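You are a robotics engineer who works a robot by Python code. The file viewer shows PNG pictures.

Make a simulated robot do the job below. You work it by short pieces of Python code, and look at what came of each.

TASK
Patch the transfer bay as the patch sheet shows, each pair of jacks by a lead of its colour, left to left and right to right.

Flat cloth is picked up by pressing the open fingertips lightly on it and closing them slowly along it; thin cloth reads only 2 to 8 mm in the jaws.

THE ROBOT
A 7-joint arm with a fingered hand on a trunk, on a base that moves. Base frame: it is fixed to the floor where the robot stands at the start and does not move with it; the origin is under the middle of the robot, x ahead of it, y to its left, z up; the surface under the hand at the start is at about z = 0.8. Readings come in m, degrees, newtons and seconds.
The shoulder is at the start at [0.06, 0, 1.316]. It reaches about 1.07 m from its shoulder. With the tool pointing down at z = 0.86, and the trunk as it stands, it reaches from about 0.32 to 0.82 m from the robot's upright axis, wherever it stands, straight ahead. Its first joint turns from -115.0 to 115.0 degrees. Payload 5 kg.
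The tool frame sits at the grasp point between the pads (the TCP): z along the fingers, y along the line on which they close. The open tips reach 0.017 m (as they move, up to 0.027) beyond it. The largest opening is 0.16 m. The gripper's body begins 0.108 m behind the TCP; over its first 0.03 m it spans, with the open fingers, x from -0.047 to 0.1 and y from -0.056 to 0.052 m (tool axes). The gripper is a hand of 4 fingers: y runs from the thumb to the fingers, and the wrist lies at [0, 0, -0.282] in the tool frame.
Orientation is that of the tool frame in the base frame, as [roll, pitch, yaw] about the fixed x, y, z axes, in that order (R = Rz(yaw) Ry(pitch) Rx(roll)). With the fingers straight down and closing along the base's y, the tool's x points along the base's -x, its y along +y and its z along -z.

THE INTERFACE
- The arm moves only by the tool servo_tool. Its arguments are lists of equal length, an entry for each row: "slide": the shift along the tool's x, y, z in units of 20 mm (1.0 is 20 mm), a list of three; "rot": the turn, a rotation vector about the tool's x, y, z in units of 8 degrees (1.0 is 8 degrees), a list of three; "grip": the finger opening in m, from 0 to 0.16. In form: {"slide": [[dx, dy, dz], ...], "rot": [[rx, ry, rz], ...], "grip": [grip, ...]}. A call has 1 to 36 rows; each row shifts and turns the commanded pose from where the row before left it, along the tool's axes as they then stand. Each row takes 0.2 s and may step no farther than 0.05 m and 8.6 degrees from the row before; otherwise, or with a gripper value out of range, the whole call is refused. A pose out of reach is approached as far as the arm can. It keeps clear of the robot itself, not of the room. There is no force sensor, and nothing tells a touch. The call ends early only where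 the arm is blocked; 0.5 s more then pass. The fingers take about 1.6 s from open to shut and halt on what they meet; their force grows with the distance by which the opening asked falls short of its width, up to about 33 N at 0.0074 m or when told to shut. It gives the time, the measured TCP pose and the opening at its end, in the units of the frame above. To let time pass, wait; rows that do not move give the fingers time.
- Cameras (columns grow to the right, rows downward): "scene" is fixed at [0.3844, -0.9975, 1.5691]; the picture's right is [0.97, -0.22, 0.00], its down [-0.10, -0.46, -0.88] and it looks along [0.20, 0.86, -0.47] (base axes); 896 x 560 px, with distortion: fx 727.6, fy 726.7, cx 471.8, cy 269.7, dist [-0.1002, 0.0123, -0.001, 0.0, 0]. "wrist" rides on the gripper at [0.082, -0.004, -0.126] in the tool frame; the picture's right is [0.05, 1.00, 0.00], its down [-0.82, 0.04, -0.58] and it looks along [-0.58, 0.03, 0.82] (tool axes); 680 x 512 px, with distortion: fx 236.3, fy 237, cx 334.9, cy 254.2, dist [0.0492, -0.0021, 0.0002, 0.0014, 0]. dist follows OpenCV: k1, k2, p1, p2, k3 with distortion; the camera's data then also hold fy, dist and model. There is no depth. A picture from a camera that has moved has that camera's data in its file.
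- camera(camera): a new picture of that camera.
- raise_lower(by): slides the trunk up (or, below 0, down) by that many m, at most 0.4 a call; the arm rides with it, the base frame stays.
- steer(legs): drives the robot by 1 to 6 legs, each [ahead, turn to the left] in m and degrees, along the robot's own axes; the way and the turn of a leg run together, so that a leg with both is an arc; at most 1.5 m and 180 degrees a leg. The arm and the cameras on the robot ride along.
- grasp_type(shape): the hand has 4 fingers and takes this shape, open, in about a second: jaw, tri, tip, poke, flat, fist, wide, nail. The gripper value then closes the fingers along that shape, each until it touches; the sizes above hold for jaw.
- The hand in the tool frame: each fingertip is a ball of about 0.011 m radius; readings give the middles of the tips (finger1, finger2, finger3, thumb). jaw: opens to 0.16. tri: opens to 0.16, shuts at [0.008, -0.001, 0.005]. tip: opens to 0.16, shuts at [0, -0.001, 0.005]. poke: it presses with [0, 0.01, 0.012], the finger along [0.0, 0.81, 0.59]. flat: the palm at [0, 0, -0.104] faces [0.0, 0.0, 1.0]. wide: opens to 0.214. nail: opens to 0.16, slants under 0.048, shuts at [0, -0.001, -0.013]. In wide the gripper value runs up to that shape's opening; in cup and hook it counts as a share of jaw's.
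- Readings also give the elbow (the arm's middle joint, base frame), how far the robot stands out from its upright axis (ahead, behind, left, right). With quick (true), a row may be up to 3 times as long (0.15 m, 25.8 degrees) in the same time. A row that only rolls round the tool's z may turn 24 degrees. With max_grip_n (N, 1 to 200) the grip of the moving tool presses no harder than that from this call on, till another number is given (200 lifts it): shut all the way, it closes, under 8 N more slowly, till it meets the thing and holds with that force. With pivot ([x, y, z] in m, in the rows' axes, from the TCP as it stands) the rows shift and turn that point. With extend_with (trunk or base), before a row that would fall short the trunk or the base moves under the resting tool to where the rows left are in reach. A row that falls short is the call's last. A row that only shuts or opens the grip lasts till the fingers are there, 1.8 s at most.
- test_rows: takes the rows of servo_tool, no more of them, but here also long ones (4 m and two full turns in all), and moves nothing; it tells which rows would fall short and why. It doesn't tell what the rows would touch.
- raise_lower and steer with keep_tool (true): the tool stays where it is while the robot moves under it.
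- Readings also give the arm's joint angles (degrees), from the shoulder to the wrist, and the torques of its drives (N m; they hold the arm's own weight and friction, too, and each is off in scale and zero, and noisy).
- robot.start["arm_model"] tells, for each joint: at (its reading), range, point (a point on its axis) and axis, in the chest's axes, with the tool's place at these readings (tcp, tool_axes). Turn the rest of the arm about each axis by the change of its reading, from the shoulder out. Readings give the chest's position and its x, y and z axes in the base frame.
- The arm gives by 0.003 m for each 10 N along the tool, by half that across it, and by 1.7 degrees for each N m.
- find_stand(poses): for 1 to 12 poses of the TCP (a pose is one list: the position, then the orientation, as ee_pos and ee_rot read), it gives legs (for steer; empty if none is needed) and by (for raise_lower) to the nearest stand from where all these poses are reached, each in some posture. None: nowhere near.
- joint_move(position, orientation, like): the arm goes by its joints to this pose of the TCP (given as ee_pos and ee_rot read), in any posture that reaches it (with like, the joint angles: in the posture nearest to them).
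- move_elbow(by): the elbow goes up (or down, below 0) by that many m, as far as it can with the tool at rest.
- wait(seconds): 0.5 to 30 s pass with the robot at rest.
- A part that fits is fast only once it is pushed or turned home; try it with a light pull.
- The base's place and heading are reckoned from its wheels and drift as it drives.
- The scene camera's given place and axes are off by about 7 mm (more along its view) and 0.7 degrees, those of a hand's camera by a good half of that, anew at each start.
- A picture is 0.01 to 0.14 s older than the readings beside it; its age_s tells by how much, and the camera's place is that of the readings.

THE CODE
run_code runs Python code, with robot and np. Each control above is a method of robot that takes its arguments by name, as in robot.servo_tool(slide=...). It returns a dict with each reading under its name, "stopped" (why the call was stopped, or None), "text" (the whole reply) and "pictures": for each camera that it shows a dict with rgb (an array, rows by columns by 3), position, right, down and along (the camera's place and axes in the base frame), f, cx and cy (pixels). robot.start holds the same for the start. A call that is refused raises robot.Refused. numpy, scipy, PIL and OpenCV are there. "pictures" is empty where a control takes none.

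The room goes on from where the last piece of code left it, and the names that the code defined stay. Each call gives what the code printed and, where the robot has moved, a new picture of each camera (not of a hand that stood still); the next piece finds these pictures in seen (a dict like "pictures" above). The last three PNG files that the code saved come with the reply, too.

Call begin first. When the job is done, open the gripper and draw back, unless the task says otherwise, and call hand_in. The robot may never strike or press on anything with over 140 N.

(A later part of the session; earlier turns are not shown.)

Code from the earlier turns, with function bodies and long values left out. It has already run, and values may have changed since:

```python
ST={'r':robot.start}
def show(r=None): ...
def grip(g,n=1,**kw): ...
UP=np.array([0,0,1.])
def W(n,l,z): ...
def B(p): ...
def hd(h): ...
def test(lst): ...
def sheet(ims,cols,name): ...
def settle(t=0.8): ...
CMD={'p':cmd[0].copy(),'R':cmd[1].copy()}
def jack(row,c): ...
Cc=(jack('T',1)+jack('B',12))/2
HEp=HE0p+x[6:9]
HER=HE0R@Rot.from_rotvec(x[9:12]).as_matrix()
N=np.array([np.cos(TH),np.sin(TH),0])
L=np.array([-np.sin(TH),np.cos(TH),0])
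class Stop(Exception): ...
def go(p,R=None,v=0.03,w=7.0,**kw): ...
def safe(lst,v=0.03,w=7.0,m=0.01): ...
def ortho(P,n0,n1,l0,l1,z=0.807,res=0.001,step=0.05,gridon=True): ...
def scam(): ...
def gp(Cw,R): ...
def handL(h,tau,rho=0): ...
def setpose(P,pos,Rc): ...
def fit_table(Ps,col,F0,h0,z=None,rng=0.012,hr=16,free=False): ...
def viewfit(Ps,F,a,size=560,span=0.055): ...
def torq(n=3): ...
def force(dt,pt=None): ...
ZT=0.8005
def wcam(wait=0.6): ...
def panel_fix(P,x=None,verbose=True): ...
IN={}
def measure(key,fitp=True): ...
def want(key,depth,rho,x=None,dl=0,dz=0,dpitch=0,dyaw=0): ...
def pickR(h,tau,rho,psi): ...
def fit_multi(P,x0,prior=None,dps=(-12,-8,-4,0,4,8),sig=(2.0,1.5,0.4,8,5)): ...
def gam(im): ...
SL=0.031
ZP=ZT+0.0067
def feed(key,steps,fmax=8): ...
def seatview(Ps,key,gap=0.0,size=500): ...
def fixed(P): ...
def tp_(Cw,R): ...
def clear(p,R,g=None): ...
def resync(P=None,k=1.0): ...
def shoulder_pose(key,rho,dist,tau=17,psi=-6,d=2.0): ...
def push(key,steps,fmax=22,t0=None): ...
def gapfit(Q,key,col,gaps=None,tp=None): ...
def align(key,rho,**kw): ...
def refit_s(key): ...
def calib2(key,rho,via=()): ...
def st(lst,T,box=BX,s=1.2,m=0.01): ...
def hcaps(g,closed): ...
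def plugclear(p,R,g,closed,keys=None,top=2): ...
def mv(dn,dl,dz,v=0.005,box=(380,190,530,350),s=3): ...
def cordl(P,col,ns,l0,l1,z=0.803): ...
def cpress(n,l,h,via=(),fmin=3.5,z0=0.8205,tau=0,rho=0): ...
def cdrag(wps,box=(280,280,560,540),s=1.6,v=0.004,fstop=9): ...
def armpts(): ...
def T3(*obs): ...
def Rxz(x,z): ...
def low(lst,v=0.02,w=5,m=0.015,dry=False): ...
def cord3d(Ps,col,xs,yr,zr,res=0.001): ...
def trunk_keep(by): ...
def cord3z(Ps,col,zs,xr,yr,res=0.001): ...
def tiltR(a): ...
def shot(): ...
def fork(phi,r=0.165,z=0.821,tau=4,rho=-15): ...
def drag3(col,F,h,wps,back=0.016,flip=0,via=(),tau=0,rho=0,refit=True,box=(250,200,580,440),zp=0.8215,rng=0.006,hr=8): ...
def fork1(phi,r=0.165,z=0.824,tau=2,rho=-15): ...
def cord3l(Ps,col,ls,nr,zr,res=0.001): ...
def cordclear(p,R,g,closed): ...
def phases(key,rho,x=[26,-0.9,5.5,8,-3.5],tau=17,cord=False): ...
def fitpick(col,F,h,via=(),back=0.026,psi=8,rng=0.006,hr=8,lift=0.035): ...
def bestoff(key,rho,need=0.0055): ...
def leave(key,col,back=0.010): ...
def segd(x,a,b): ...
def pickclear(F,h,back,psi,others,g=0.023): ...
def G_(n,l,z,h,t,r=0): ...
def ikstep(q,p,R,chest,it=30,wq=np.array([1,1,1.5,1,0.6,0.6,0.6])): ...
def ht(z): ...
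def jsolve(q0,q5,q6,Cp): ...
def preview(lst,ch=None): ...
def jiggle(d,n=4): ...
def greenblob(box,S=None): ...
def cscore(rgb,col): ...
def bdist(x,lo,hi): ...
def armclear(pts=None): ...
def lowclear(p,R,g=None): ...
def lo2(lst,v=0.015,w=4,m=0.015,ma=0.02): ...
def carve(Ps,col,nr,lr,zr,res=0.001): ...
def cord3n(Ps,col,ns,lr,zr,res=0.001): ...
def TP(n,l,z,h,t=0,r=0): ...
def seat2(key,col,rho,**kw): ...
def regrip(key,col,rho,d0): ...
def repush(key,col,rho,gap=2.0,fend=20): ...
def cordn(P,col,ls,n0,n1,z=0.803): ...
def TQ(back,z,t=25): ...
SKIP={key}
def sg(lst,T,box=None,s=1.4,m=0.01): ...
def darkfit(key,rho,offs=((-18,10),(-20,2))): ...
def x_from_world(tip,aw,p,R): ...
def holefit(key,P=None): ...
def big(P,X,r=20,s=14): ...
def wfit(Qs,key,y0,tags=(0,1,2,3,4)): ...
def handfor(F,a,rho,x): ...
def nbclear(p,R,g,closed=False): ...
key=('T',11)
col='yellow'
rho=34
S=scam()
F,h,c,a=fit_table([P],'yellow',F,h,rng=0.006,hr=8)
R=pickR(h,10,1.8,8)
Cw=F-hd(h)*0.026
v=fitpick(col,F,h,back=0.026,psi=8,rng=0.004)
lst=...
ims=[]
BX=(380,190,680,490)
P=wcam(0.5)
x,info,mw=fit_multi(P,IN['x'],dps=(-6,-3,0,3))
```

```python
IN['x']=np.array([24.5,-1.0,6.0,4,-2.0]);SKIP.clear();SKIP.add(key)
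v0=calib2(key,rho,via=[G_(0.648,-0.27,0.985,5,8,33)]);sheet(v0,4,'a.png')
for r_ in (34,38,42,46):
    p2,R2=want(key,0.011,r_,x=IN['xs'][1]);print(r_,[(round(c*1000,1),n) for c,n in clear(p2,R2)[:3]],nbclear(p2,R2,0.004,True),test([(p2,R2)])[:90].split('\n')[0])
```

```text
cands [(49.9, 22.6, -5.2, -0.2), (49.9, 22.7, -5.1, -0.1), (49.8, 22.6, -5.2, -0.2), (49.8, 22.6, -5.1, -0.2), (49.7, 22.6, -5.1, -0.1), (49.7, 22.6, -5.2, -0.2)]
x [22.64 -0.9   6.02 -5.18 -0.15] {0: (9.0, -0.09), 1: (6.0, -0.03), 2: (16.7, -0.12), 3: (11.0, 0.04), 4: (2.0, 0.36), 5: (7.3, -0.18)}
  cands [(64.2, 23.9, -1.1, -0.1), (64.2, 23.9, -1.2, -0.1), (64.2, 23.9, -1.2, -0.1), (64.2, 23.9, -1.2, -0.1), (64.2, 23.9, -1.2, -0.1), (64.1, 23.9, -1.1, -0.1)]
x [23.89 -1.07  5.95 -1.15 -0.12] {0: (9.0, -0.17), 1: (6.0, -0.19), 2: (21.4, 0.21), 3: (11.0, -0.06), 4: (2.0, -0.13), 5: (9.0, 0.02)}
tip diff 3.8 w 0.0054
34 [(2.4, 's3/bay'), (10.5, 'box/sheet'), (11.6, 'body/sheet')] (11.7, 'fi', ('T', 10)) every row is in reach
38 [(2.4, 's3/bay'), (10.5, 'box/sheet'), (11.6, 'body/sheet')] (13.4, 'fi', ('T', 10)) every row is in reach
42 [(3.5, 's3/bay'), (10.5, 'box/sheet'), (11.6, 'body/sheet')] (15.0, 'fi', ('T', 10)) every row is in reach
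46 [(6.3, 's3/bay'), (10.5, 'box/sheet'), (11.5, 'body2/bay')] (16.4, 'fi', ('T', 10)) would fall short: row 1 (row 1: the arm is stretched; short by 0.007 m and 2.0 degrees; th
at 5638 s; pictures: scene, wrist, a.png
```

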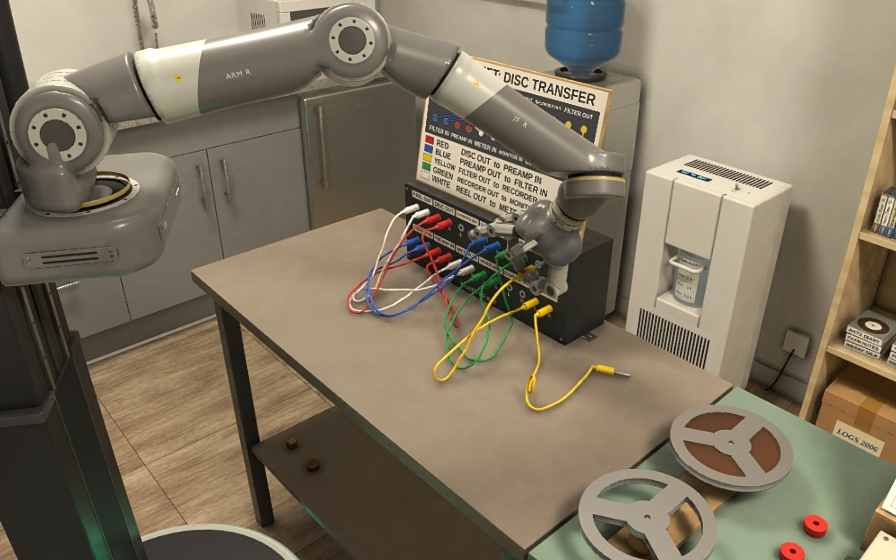

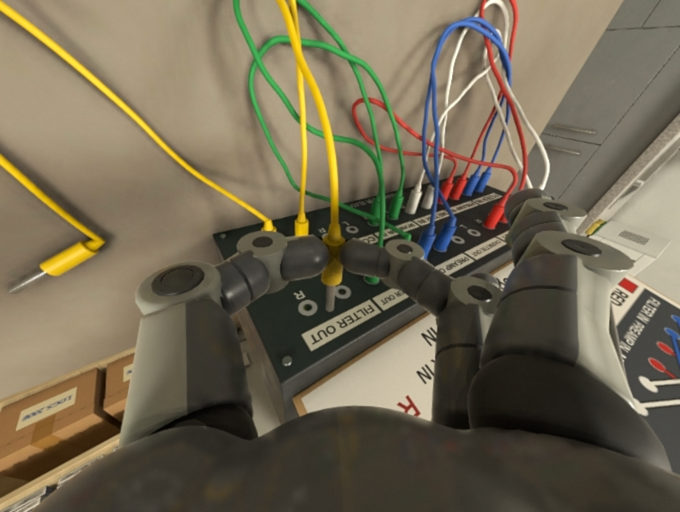

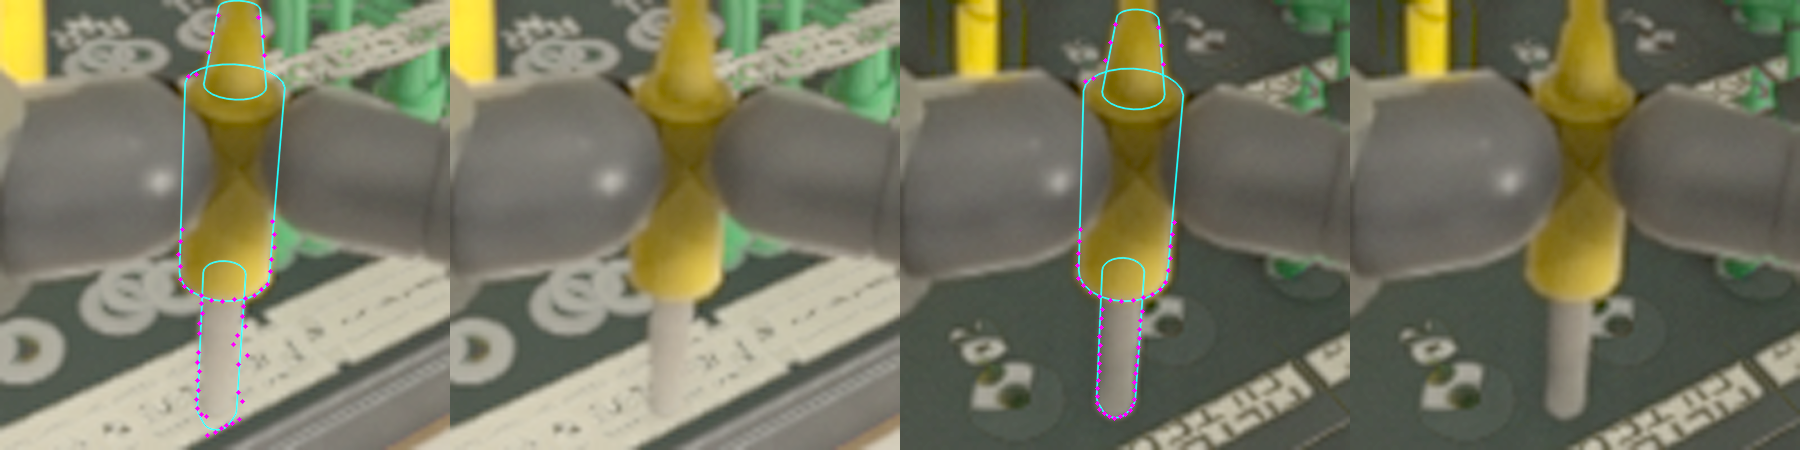

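```python
IN['x']=IN['xs'][1].copy();rho=35;dp,dy=1.0,1.5
p2,R2=want(key,0.011,rho,dpitch=dp,dyaw=dy);print([(round(c*1000,1),n) for c,n in clear(p2,R2)[:3]],test([(p2,R2)])[:90].split('\n')[0])
v=align(key,rho,dpitch=dp,dyaw=dy);print('w',ST['r']['grip_width'])
for s_ in (4,3,2,1.5,1.5):
    if ST['r']['grip_width']<0.003 or IN['e'][0]>7.3: break
    v+=feed(key,[s_],fmax=5)
    if force(torq(2)-IN['t0'])[0]<-2.5: break
x,d=refit_s(key);sheet([gam(i) for i in v][-4:],4,'v.png')
```

```text
[(5.5, 's3/bay'), (10.5, 'box/sheet'), (11.9, 'body/sheet')] every row is in reach
  rings T5 T6 T12  corr [-0.9   0.38 -1.04] rms 0.03
  x [23.89 -1.07  5.95 -1.15 -0.12] tip-hole [-12.51   1.08  -0.74] axis deg [1.6 1. ] 
  rings T5 T6 T12  corr [-1.01  0.09 -0.15] rms 0.03
  x [23.89 -1.07  5.95 -1.15 -0.12] tip-hole [-2.85  0.7  -0.63] axis deg [1.6 1. ] 
  rings T5 T6 T12  corr [-0.04  1.25 -0.8 ] rms 0.04
  x [23.89 -1.07  5.95 -1.15 -0.12] tip-hole [-3.37 -0.11  1.18] axis deg [1.1 1.1] 
  rings T5 T6 T12  corr [-0.98  0.15 -0.28] rms 0.04
  x [23.89 -1.07  5.95 -1.15 -0.12] tip-hole [-3.25  0.14 -0.91] axis deg [1.6 0.7] 
w 0.0048
  rings T5 T6 T12  corr [-0.9   1.17 -0.95] rms 0.04
  x [23.89 -1.07  5.95 -1.15 -0.12] tip-hole [ 0.82 -0.25  0.17] axis deg [1.6 0.7] 
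force [-0.4  0.5 -0.3] 0.005 clear [(15.5, 's3/bay'), (20.0, 'box/sheet')]
  rings T5 T6 T12  corr [-0.98  1.1  -0.69] rms 0.03
  x [23.89 -1.07  5.95 -1.15 -0.12] tip-hole [ 3.99 -0.62  0.23] axis deg [1.6 0.6] 
force [-0.4  0.6  0. ] 0.005 clear [(12.4, 's3/bay'), (16.7, 'box/sheet')]
  rings T5 T6 T12  corr [-0.82  0.78 -0.39] rms 0.03
  x [23.89 -1.07  5.95 -1.15 -0.12] tip-hole [ 5.62 -0.57 -0.49] axis deg [1.6 0.7] 
force [-0.3  0.6 -0.4] 0.005 clear [(10.8, 's3/bay'), (15.2, 'box/sheet')]
  rings T5 T6 T12  corr [-1.08  0.89 -1.01] rms 0.03
  x [23.89 -1.07  5.95 -1.15 -0.12] tip-hole [ 6.98  0.46 -0.85] axis deg [1.6 0.7] 
force [-0.7  0.2 -0.3] 0.0051 clear [(9.5, 's3/bay'), (13.9, 'box/sheet')]
  rings T5 T6 T12  corr [-0.09  0.69 -0.36] rms 0.04
  x [23.89 -1.07  5.95 -1.15 -0.12] tip-hole [ 8.32 -0.4  -0.6 ] axis deg [1.6 0.7] 
force [-1.7  0.2 -0.3] 0.005 clear [(8.1, 's3/bay'), (12.6, 'box/sheet')]
refit [23.3 -0.6  5.4 -1.   0.4] 22.7 depth 7.7
at 5663 s; pictures: scene, wrist, v.png
```

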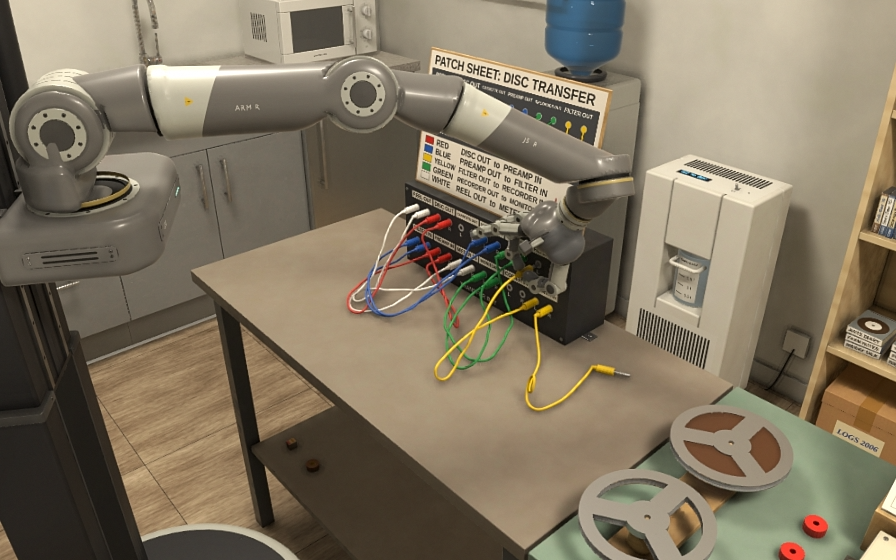

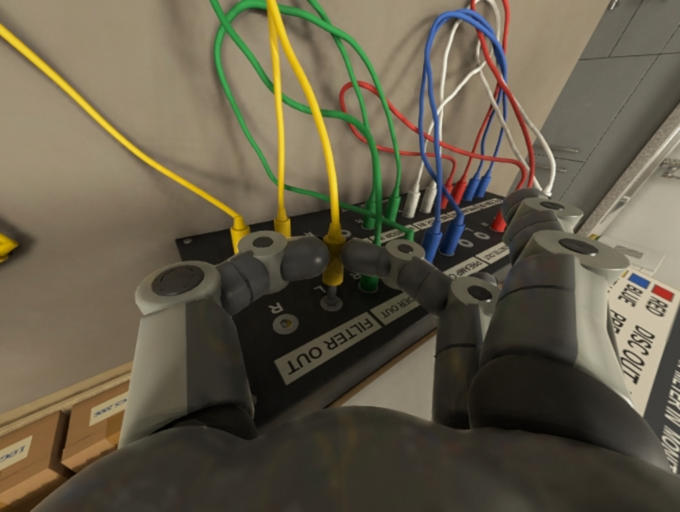

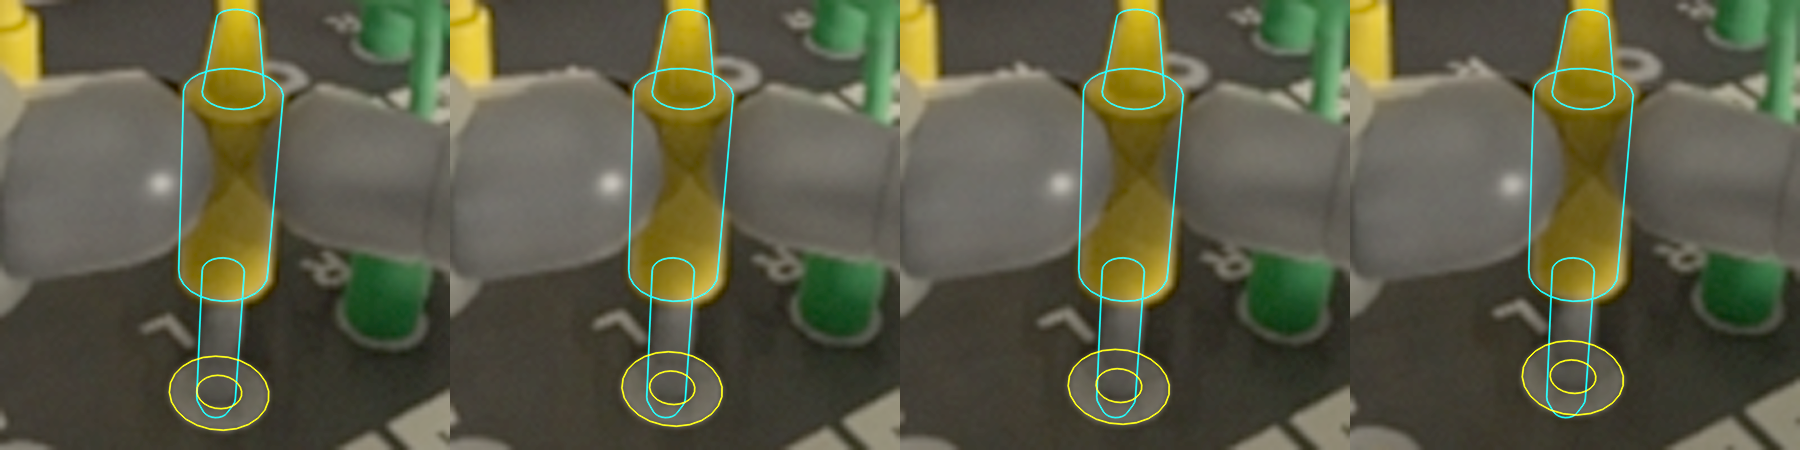

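```python
grip(0.0,max_grip_n=20);print(ST['r']['grip_width'],force(torq(2)-IN['t0']).round(1));v=[measure(key,False)]
for i in range(6):
    v+=feed(key,[1.2],fmax=8);f=force(torq(2)-IN['t0'])
    if IN['e'][0]>11.3 or clear(IN['p'],IN['R'])[0][0]<0.004 or np.linalg.norm(f)>8 or ST['r']['grip_width']<0.002: break
x,d=refit_s(key);print(gapfit(fixed(IN['P']),key,col));sheet([gam(i) for i in v][-4:],4,'v.png')
```

```text
0.0047 [-1.6 -0.1  0.7]
  rings T5 T6 T12  corr [-0.07  0.66 -0.34] rms 0.05
  x [23.89 -1.07  5.95 -1.15 -0.12] tip-hole [ 8.33 -0.41 -0.57] axis deg [1.6 0.7] 
  rings T5 T6 T12  corr [-0.06  0.65 -0.41] rms 0.05
  x [23.89 -1.07  5.95 -1.15 -0.12] tip-hole [ 8.54 -0.49 -0.67] axis deg [1.7 0.7] 
force [-4.3  0.9  0.5] 0.0041 clear [(8.0, 's3/bay'), (12.2, 'box/sheet')]
  rings T5 T6 T12  corr [-0.3   0.69 -0.62] rms 0.04
  x [23.89 -1.07  5.95 -1.15 -0.12] tip-hole [ 8.92 -0.23 -0.96] axis deg [1.7 0.6] 
force [-5.9  0.7  0.6] 0.0041 clear [(7.6, 's3/bay'), (11.7, 'box/sheet')]
  rings T12  corr [-1.33  1.11 -0.4 ] rms 0.01
  x [23.89 -1.07  5.95 -1.15 -0.12] tip-hole [10.04 -0.25 -0.87] axis deg [1.6 0.5] 
force [-8.4  0.3  0.2] 0.004 clear [(6.3, 's3/bay'), (10.6, 'box/sheet')]
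STOP force
refit [23.4 -0.8  5.4  0.1  0.4] 21.7 depth 9.5
  rings T12  corr [-1.33  1.11 -0.4 ] rms 0.01
21.0
at 5675 s; pictures: scene, wrist, v.png
```

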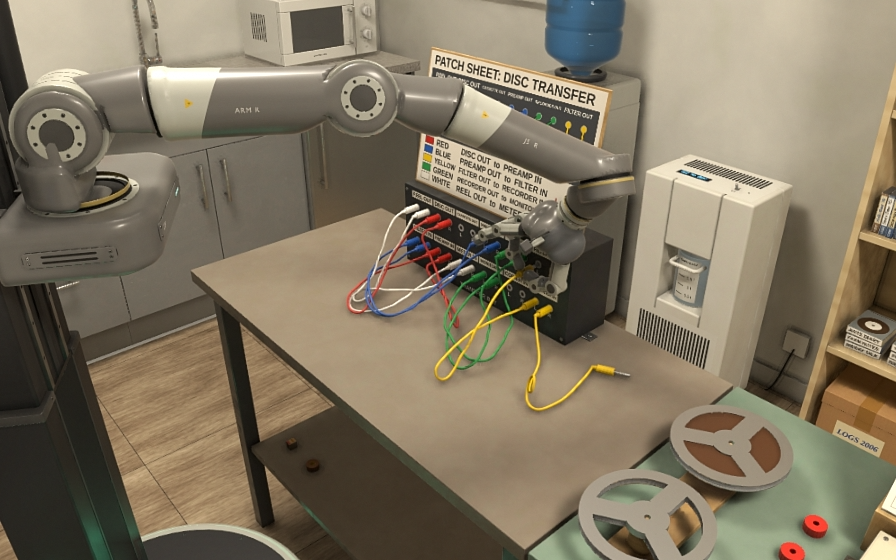

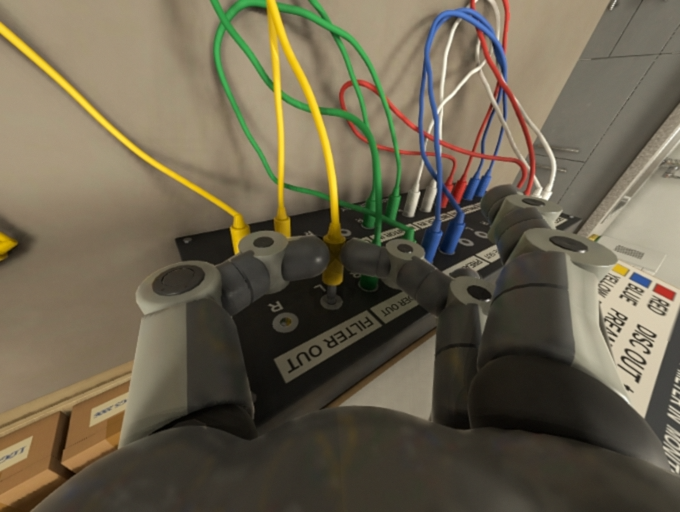

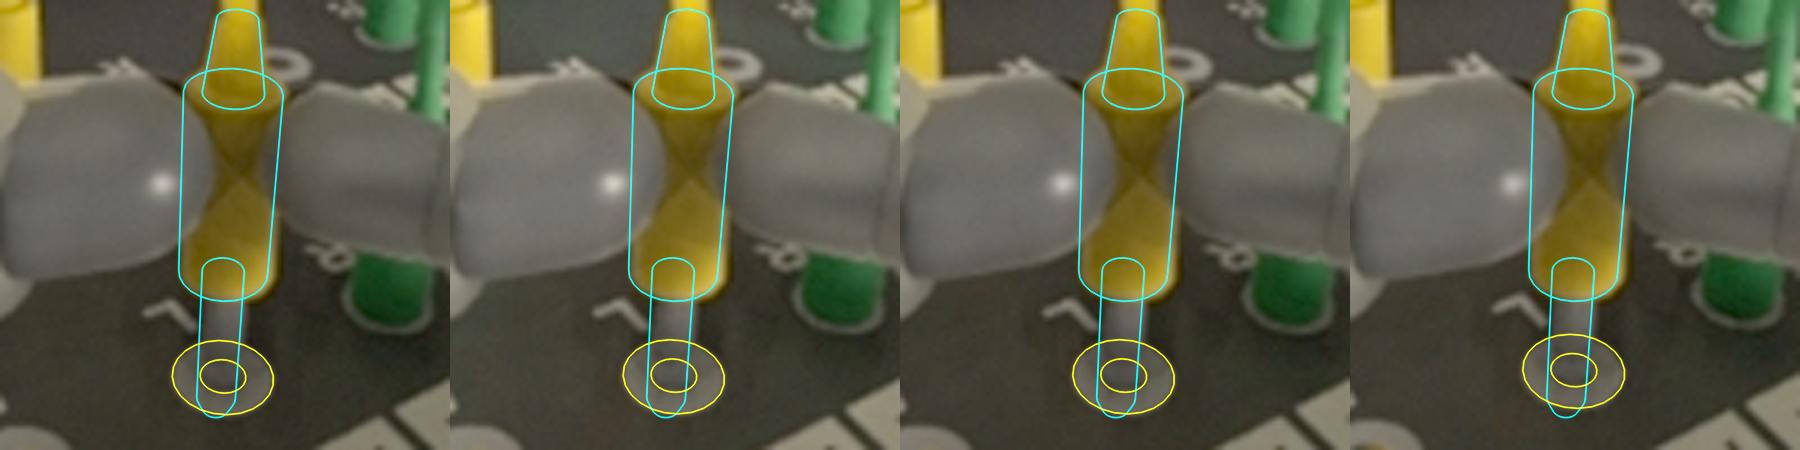

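```python
go(CMD['p']+L*0.0009+UP*0.0004,v=0.0015);v=[measure(key,False)];print(force(torq(2)-IN['t0']).round(1))
for i in range(3):
    if IN['e'][0]>11.3 or clear(IN['p'],IN['R'])[0][0]<0.004: break
    v+=feed(key,[1.0],fmax=12);f=force(torq(2)-IN['t0'])
    if np.linalg.norm(f)>12 or ST['r']['grip_width']<0.002: break
x,d=refit_s(key);print(gapfit(fixed(IN['P']),key,col));sheet([gam(i) for i in v][-4:],4,'v.png')
```

```text
rings T12  corr [-1.31  1.14 -0.36] rms 0.01
  x [23.89 -1.07  5.95 -1.15 -0.12] tip-hole [10.26  0.02 -0.67] axis deg [1.5 0.4] 
[-7.6 -0.7 -0.2]
  rings T5 T6 T12  corr [-1.05  0.74 -0.82] rms 0.07
  x [23.89 -1.07  5.95 -1.15 -0.12] tip-hole [ 9.78 -0.14 -0.11] axis deg [1.5 0.4] 
force [-7.4 -0.7 -0.5] 0.0036 clear [(6.3, 's3/bay'), (10.8, 'box/sheet')]
  rings T5 T6 T12  corr [-0.9   1.08 -0.03] rms 0.02
  x [23.89 -1.07  5.95 -1.15 -0.12] tip-hole [12.06  0.45 -0.3 ] axis deg [1.6 0.5] 
force [-7.  -0.8  0.9] 0.0034 clear [(4.2, 's3/bay'), (8.5, 'box/sheet')]
refit [21.6 -1.   4.8  0.9  0.1] 20.5 depth 9.7
  rings T5 T6 T12  corr [-0.9   1.08 -0.03] rms 0.02
21.0
at 5683 s; pictures: scene, wrist, v.png
```

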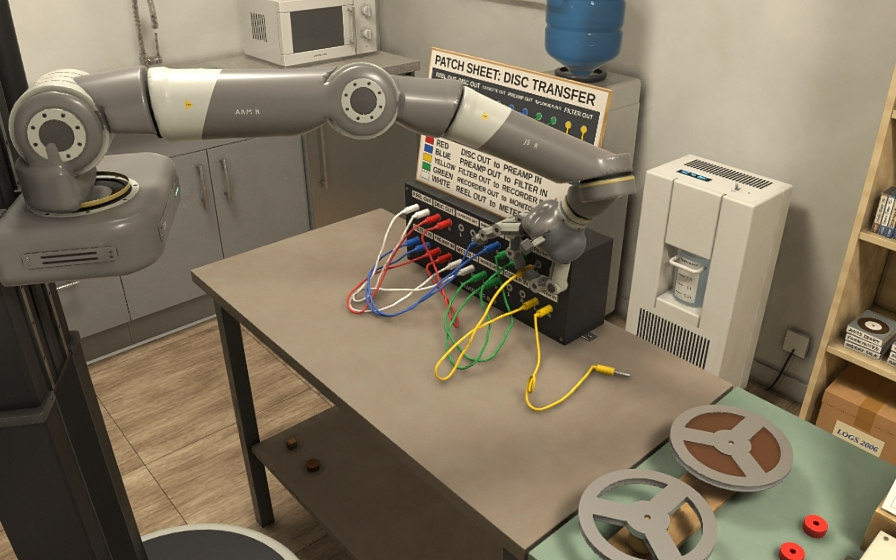

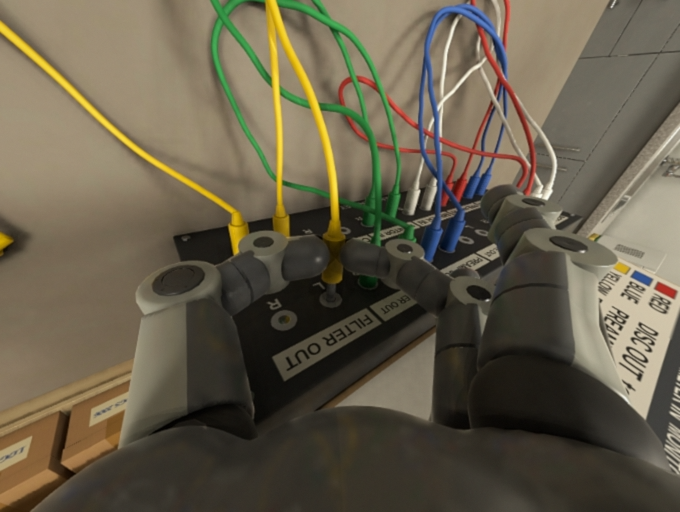

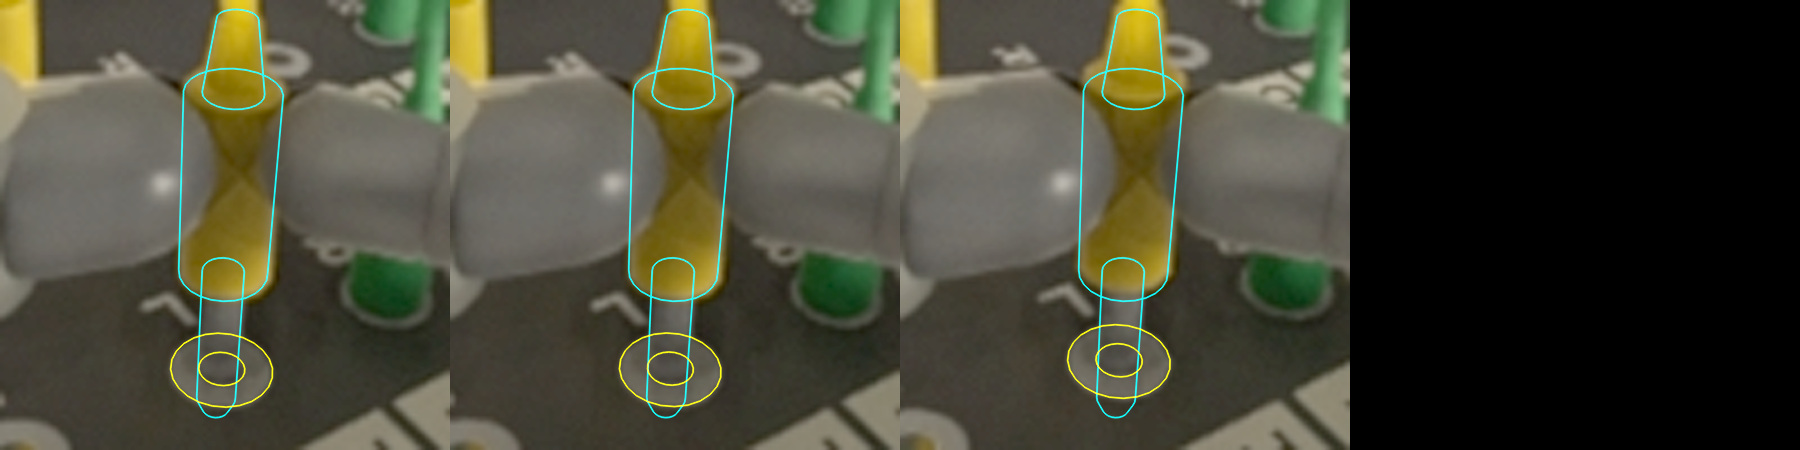

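```python
def views(key,rho):
    Rk=CMD['R'];lj=float(B(jack(*key))[1])
    go(CMD['p']-Rk[:,2]*0.012-N*0.002,v=0.005);go(CMD['p']-Rk[:,2]*0.025-N*0.006,v=0.008);Qs=[fixed(wcam(0.6))]
    go(CMD['p']-N*0.012+UP*0.02,v=0.01)
    for q_ in (G_(0.675,lj+0.01,1.035,0,14,0),G_(0.67,lj-0.035,1.02,15,16,26)):
        try:
            safe([q_],m=0.008,v=0.015);Qs.append(fixed(wcam(0.6)))
        except Stop as e: print('skip',str(e)[:150])
    return Qs
go(CMD['p']-N*0.002,v=0.0015);print(force(torq(2)-IN['t0']).round(1));grip(0.013,max_grip_n=200);settle(0.5);grip(0.019)
Qs=views(key,rho)
y,(F_,a_)=wfit(Qs,key,[8.5,0,0.3,0,3]);y,(F_,a_)=wfit(Qs,key,y)
sheet(viewfit(Qs,F_,a_,450),4,'v.png')
```

```text
[-5.2  1.   1.2]
  rings T12 B10  corr [-1.33  1.32 -0.29] rms 0.04
  rings T5 T6 B9 B10  corr [ 0.25  0.06 -1.14] rms 0.1
  rings T6 B9 B10  corr [-1.09  1.43 -1.42] rms 0.15
tip depth,dl,dz,yaw,pitch [10.89  0.06  0.22 -0.13  1.49] rms 0.24
tip depth,dl,dz,yaw,pitch [10.9   0.05  0.23 -0.15  1.5 ] rms 0.24
at 5695 s; pictures: scene, wrist, v.png
```

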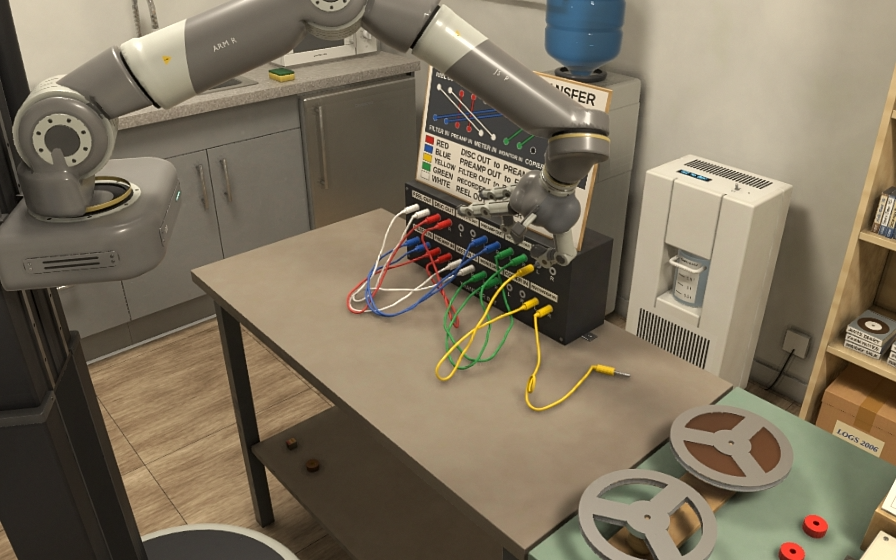

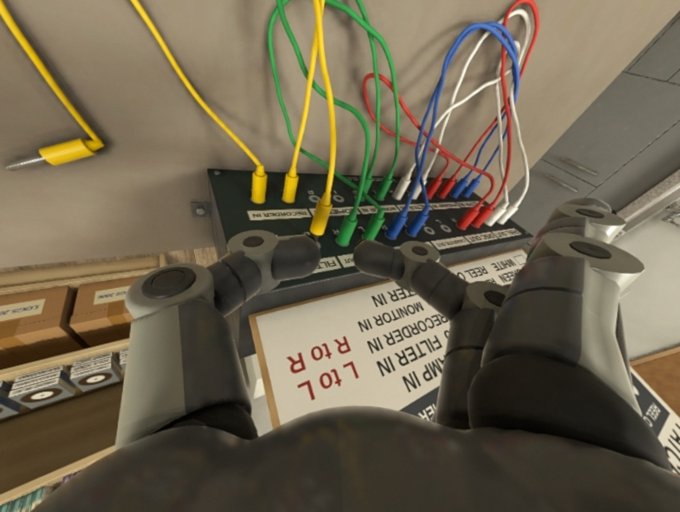

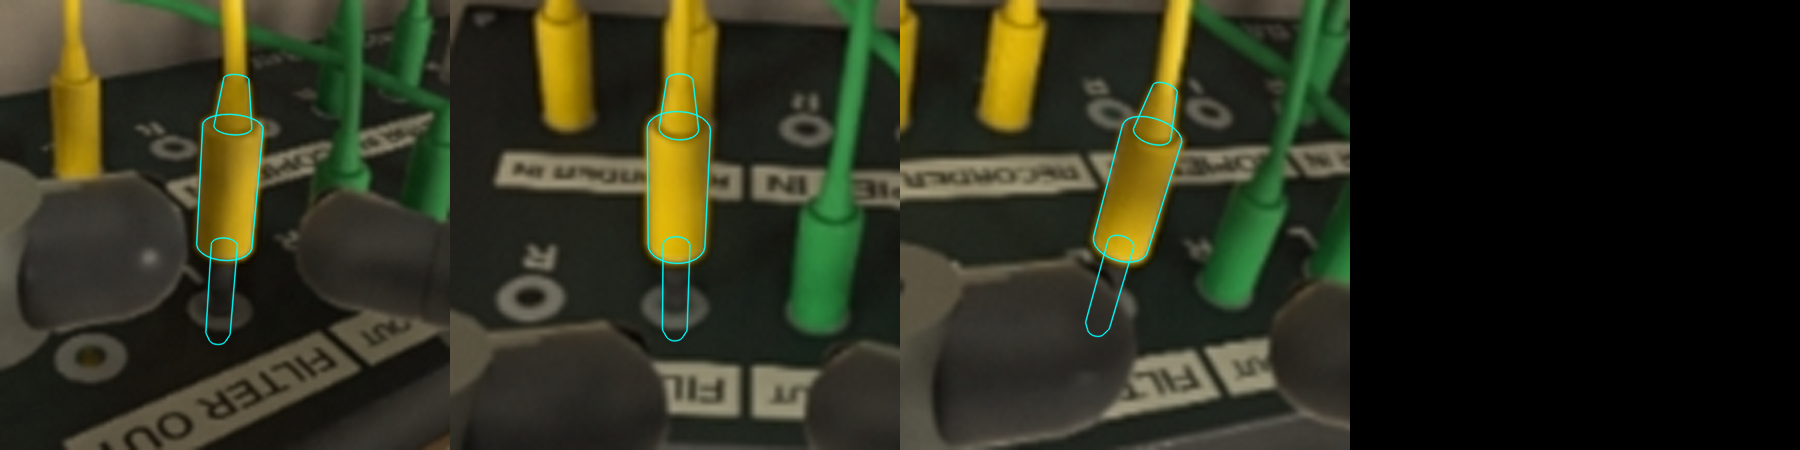

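```python
for k in (('T',11),('T',12)):
    for r_ in (34,31):
        pp,RR=shoulder_pose(k,r_,0.039);print(k,r_,test([(pp,RR)])[:120].split('\n')[0]);preview([(pp,RR)])
```

```text
('T', 11) 34 every row is in reach
   [ -7.  71. -20.  65. -92. -82.  44.] elbow [ 0.39 -0.19  1.39] wrist [ 0.62 -0.41  1.16]
every row is in reach
('T', 11) 31 every row is in reach
   [ -8.  69. -21.  68. -94. -78.  42.] elbow [ 0.39 -0.18  1.4 ] wrist [ 0.62 -0.4   1.16]
every row is in reach
('T', 12) 34 every row is in reach
   [ -3.  74. -20.  58. -92. -86.  47.] elbow [ 0.39 -0.21  1.37] wrist [ 0.62 -0.45  1.16]
every row is in reach
('T', 12) 31 every row is in reach
   [ -5.  72. -21.  61. -94. -82.  45.] elbow [ 0.39 -0.2   1.38] wrist [ 0.62 -0.44  1.16]
every row is in reach
at 5695 s; pictures: scene, wrist
```

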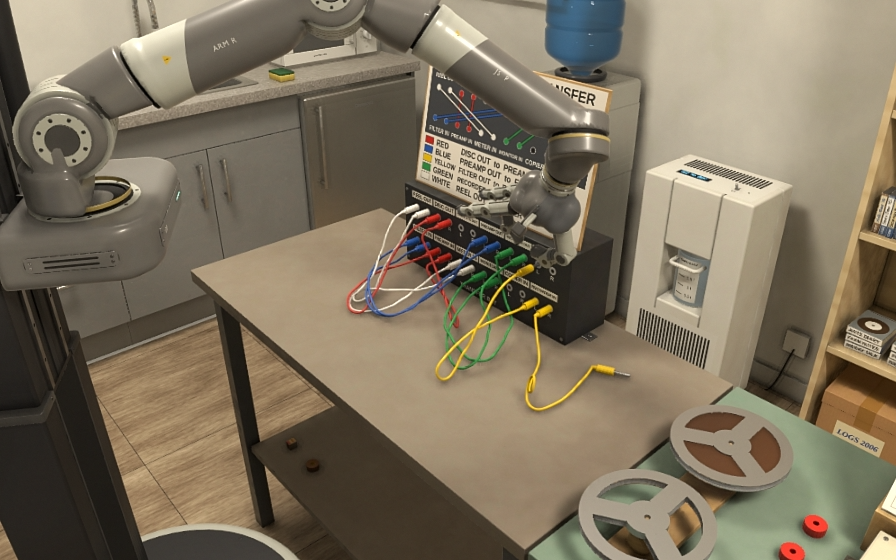

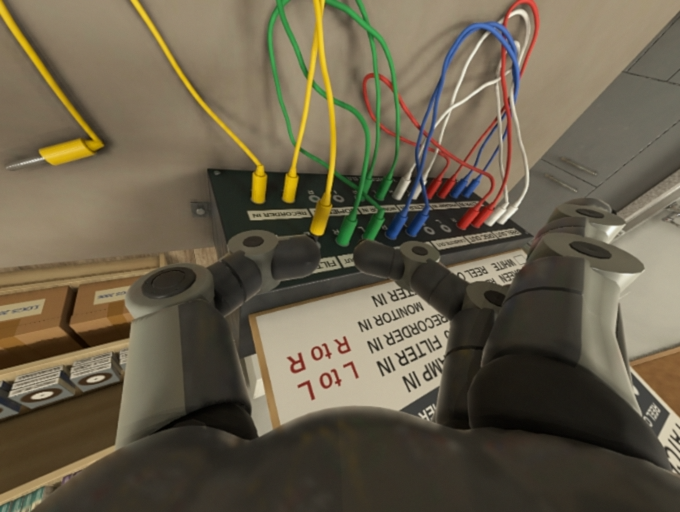

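```python
def servo_to(pp,RR,n=3,tol=0.0005,v=0.003):
    for i in range(n):
        P=wcam(0.5);p,R,ks=panel_fix(P,verbose=False);e=p-pp
        if np.linalg.norm(e)<tol or i==n-1: break
        go(CMD['p']-e*(1 if i==0 else 0.7),RR,v=v)
    print('servo err',(B(e)*1000).round(1),len(ks));return setpose(P,p+R@HEp,R@HER)
def pushhome(key,col,rho,F_,a_):
    SKIP.add(key);grip(0.018,max_grip_n=200);g=float((jack(*key)-F_)@N);dist=SL+g+0.009
    pp,RR=shoulder_pose(key,rho,dist,d=1.5);Cc=F_-a_*(SL+0.009);dl=Cc-(jack(*key)-N*dist);pp=pp+0.7*(dl-N*(dl@N))
    safe([(pp-RR[:,2]*0.045-N*0.012,RR),(pp-RR[:,2]*0.022-N*0.003,RR)],v=0.012,m=0.004);P=wcam();p,R,ks=panel_fix(P);off=p-CMD['p']
    go(pp-off-N*0.002,RR,v=0.004);Q=servo_to(pp,RR);v=seatview([Q],key,gap=g,size=450)
    grip(0.0,max_grip_n=22);Q=fixed(wcam());v+=seatview([Q],key,gap=g,size=450);print('w',ST['r']['grip_width'])
    if ST['r']['grip_width']>0.002: print('not behind');return False,v
    t0=torq(3);log=[];IN['t2']=t0
    for i in range(22):
        e=log[-1][0] if log else -60
        Q,l=push(key,[3 if e<-44.5 else 2],fmax=40,t0=t0);log+=l;e,f=log[-1]
        if e>-42.5 and -f>17 and e-log[-2][0]<0.7: break
        if -f>28 or e>-38.5 or (e<-56.5 and -f>7.5): print('UNEXPECTED');return False,v+seatview([Q],key,size=450)
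    v+=leave(key,col);return True,v
rho=34
ok,v=pushhome(key,col,rho,F_,a_);print(ok);sheet(v,min(4,len(v)),'a.png')
```

```text
rings T5 T6 T12 B9 B10  corr [-0.21  0.87 -1.04] rms 0.05
servo err [-0.3  0.3  0.6] 5
  rings T5 T6 T12 B9 B10  corr [-0.3   0.62 -0.33] rms 0.16
w 0.0002
  pinch [-59.   -0.3  -0.4] f [-3.7  0.1  0.4] w 0.0002 clr [(24, 's3/bay')] 5
  pinch [-56.9  -0.7  -0.9] f [-5.9  0.2  1.4] w 0.0002 clr [(22, 's3/bay')] 5
  pinch [-53.6  -0.6  -0.3] f [-5.3  0.2  0.5] w 0.0002 clr [(19, 's3/bay')] 4
  pinch [-53.2  -0.8  -0.1] f [-8.5  1.2  1.7] w 0.0002 clr [(18, 's3/bay')] 4
  pinch [-52.3  -1.   -0.3] f [-14.7   1.6   1.9] w 0.0002 clr [(17, 's3/bay')] 4
  pinch [-51.6  -1.2  -0.8] f [-21.5   2.6   3.6] w 0.0003 clr [(17, 's3/bay')] 4
  pinch [-45.8  -1.2   0.2] f [-16.8   2.5   2.7] w 0.0004 clr [(11, 's3/bay')] 4
  pinch [-44.4  -1.4   0.1] f [-20.7   4.    2.8] w 0.0002 clr [(9, 's3/bay')] 4
  pinch [-44.1  -1.4  -0.2] f [-23.6   4.1   4.8] w 0.0005 clr [(9, 's3/bay')] 4
  pinch [-43.5  -1.4  -0.4] f [-27.1   3.5   4.8] w 0.0008 clr [(9, 's3/bay')] 4
  pinch [-39.5  -1.6  -0.2] f [-21.8   3.1   3.2] w 0.0003 clr [(5, 's3/bay')] 4
  pinch [-39.4  -1.7  -0.3] f [-27.3   5.    2.1] w 0.0003 clr [(4, 's3/bay')] 4
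  rings T5 T6 T12  corr [-0.47  0.61 -1.39] rms 0.02
gap wrist 0.5 scene 1.5
True
at 5734 s; pictures: scene, wrist, a.png
```

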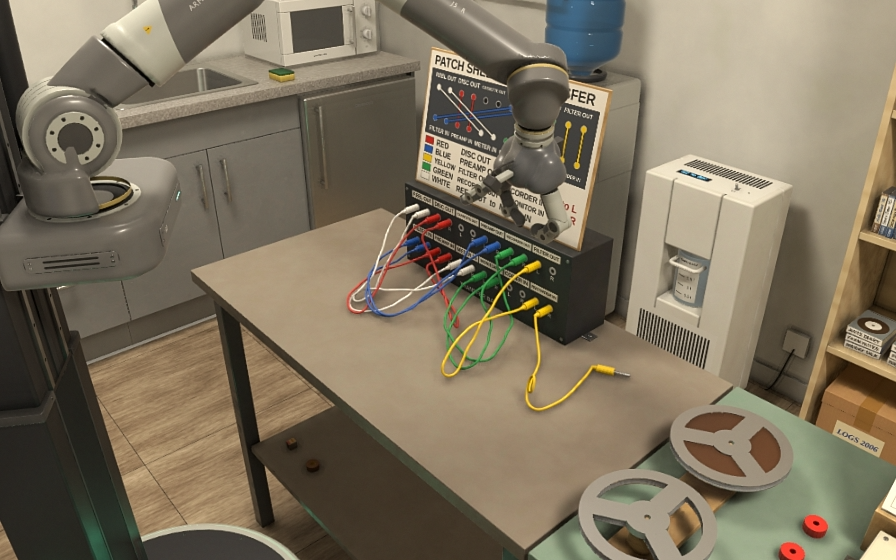

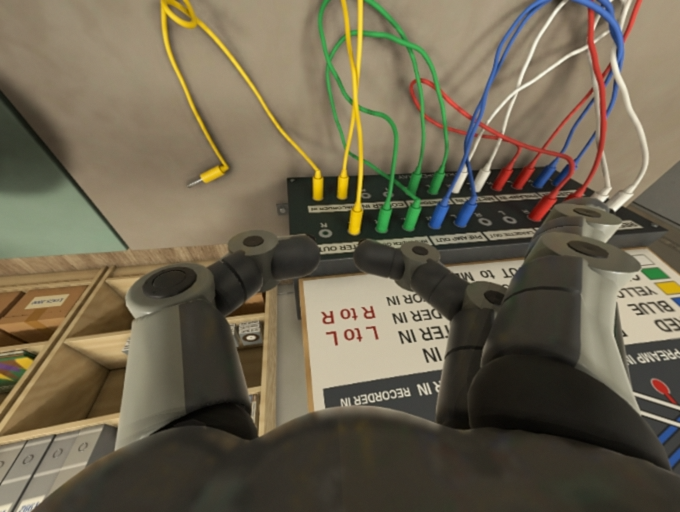

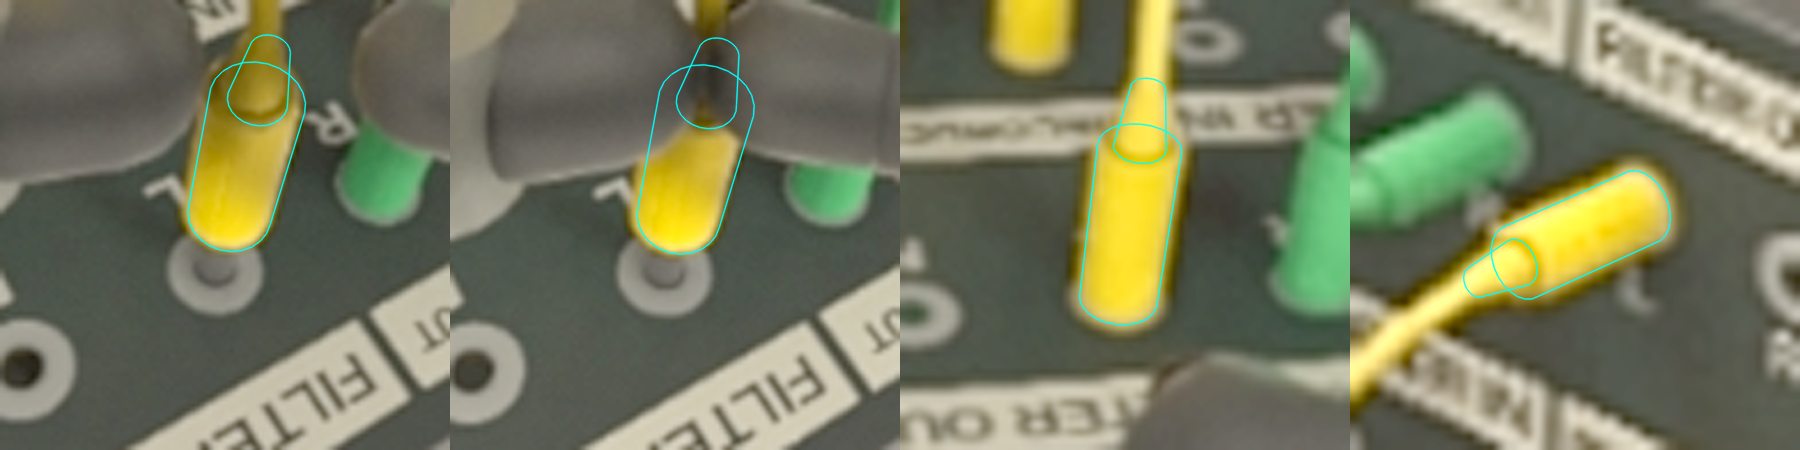

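```python
key=('T',12);col='yellow';SKIP.clear()
safe([G_(0.64,-0.38,1.04,-20,10,0),G_(0.66,-0.45,0.98,-55,14,0)],v=0.02);P=wcam(0.6);resync(P,0.9);S=scam()
F,h,c,a=fit_table([P],'yellow',W(0.738,-0.463,ZP),-64,rng=0.009,hr=16);print(B(F),h,c)
sheet([ortho(P,0.45,0.85,-0.62,-0.22,res=0.0006),ortho(S,0.45,0.85,-0.62,-0.22,res=0.0006)],2,'a.png')
Cc=F-hd(h)*0.014;Cc[2]=0.8165
for t_ in (10,15,20):
    p_,R_=tp_(Cc,handL(h,t_,0));print(t_,[(round(c*1000,1),n) for c,n in clear(p_,R_) if 'table' not in n][:2]);preview([(p_+UP*0.08,R_),(p_,R_)])
```

```text
Traceback (most recent call last):
  File "code453", line 2, in <module>
    safe([G_(0.64,-0.38,1.04,-20,10,0),G_(0.66,-0.45,0.98,-55,14,0)],v=0.02);P=wcam(0.6);resync(P,0.9);S=scam()
    ~~~~^^^^^^^^^^^^^^^^^^^^^^^^^^^^^^^^^^^^^^^^^^^^^^^^^^^^^^^^^^^^^^^^^^^^
  File "code10", line 38, in safe
    if not t.startswith('every') or c[0]<m: raise Stop(str(c)+t)
                                            ^^^^^^^^^^^^^^^^^^^^
Stop: (-0.0053, 's3/sheet')every row is in reach
fingertips at the last pose, as now bent (base frame): [[0.824, 0.06, 0.973], [0.807, -0.044, 0.979], [0.877, 0.038, 0.989], [0.788, -0.082, 0.981]]
at 5734 s; pictures: scene, wrist
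```

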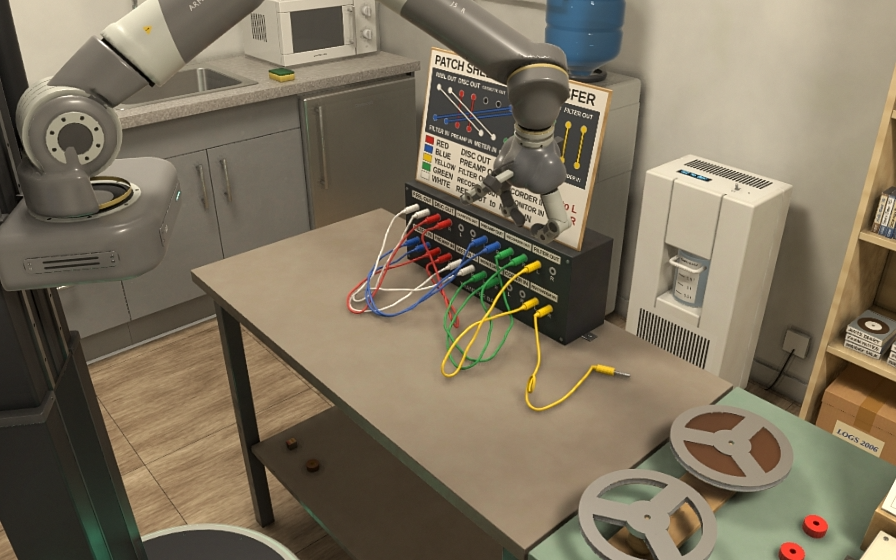

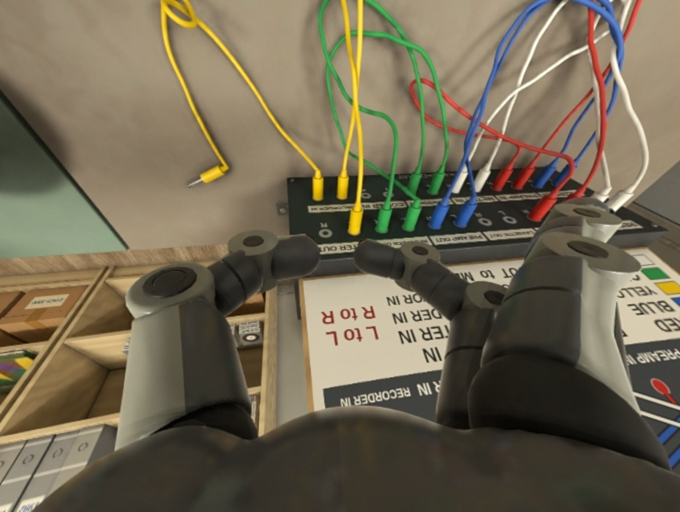

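```python
safe([G_(0.60,-0.33,1.05,-10,10,0),G_(0.59,-0.46,1.0,-50,14,0),G_(0.65,-0.48,0.96,-62,16,0)],v=0.02);P=wcam(0.6);resync(P,0.9);S=scam()
F,h,c,a=fit_table([P],'yellow',W(0.738,-0.463,ZP),-64,rng=0.009,hr=16);print(B(F),h,c)
sheet([ortho(P,0.45,0.85,-0.62,-0.22,res=0.0006),ortho(S,0.45,0.85,-0.62,-0.22,res=0.0006)],2,'a.png')
Cc=F-hd(h)*0.014;Cc[2]=0.8165
for t_ in (10,15,20):
    p_,R_=tp_(Cc,handL(h,t_,0));print(t_,[(round(c*1000,1),n) for c,n in clear(p_,R_) if 'table' not in n][:2]);preview([(p_+UP*0.08,R_),(p_,R_)])
```

```text
[ 0.7366 -0.4597  0.8072] -63.30319649513661 -1.7414698315486075
10 [(6.7, 's1/bay'), (11.1, 'wr/sheet')]
   [ -14.   87.  -49.   37. -111.  -71.  130.] elbow [ 0.42 -0.16  1.29] wrist [ 0.71 -0.4   1.18]
   [  -9.   98.  -49.   22. -113.  -70.  136.] elbow [ 0.4  -0.19  1.22] wrist [ 0.71 -0.4   1.1 ]
every row is in reach
15 [(5.8, 's1/bay'), (6.5, 'wr/sheet')]
   [ -19.   84.  -49.   48. -113.  -60.  124.] elbow [ 0.43 -0.13  1.31] wrist [ 0.7  -0.38  1.17]
   [ -16.   93.  -49.   38. -114.  -58.  127.] elbow [ 0.42 -0.15  1.25] wrist [ 0.7  -0.38  1.09]
every row is in reach
20 [(5.1, 's1/bay'), (10.5, 'wr/sheet')]
   [ -24.   82.  -50.   55. -115.  -51.  120.] elbow [ 0.43 -0.1   1.32] wrist [ 0.69 -0.36  1.17]
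   [ -21.   91.  -49.   47. -115.  -48.  122.] elbow [ 0.43 -0.12  1.26] wrist [ 0.69 -0.36  1.09]
every row is in reach
at 5739 s; pictures: scene, wrist, a.png
```

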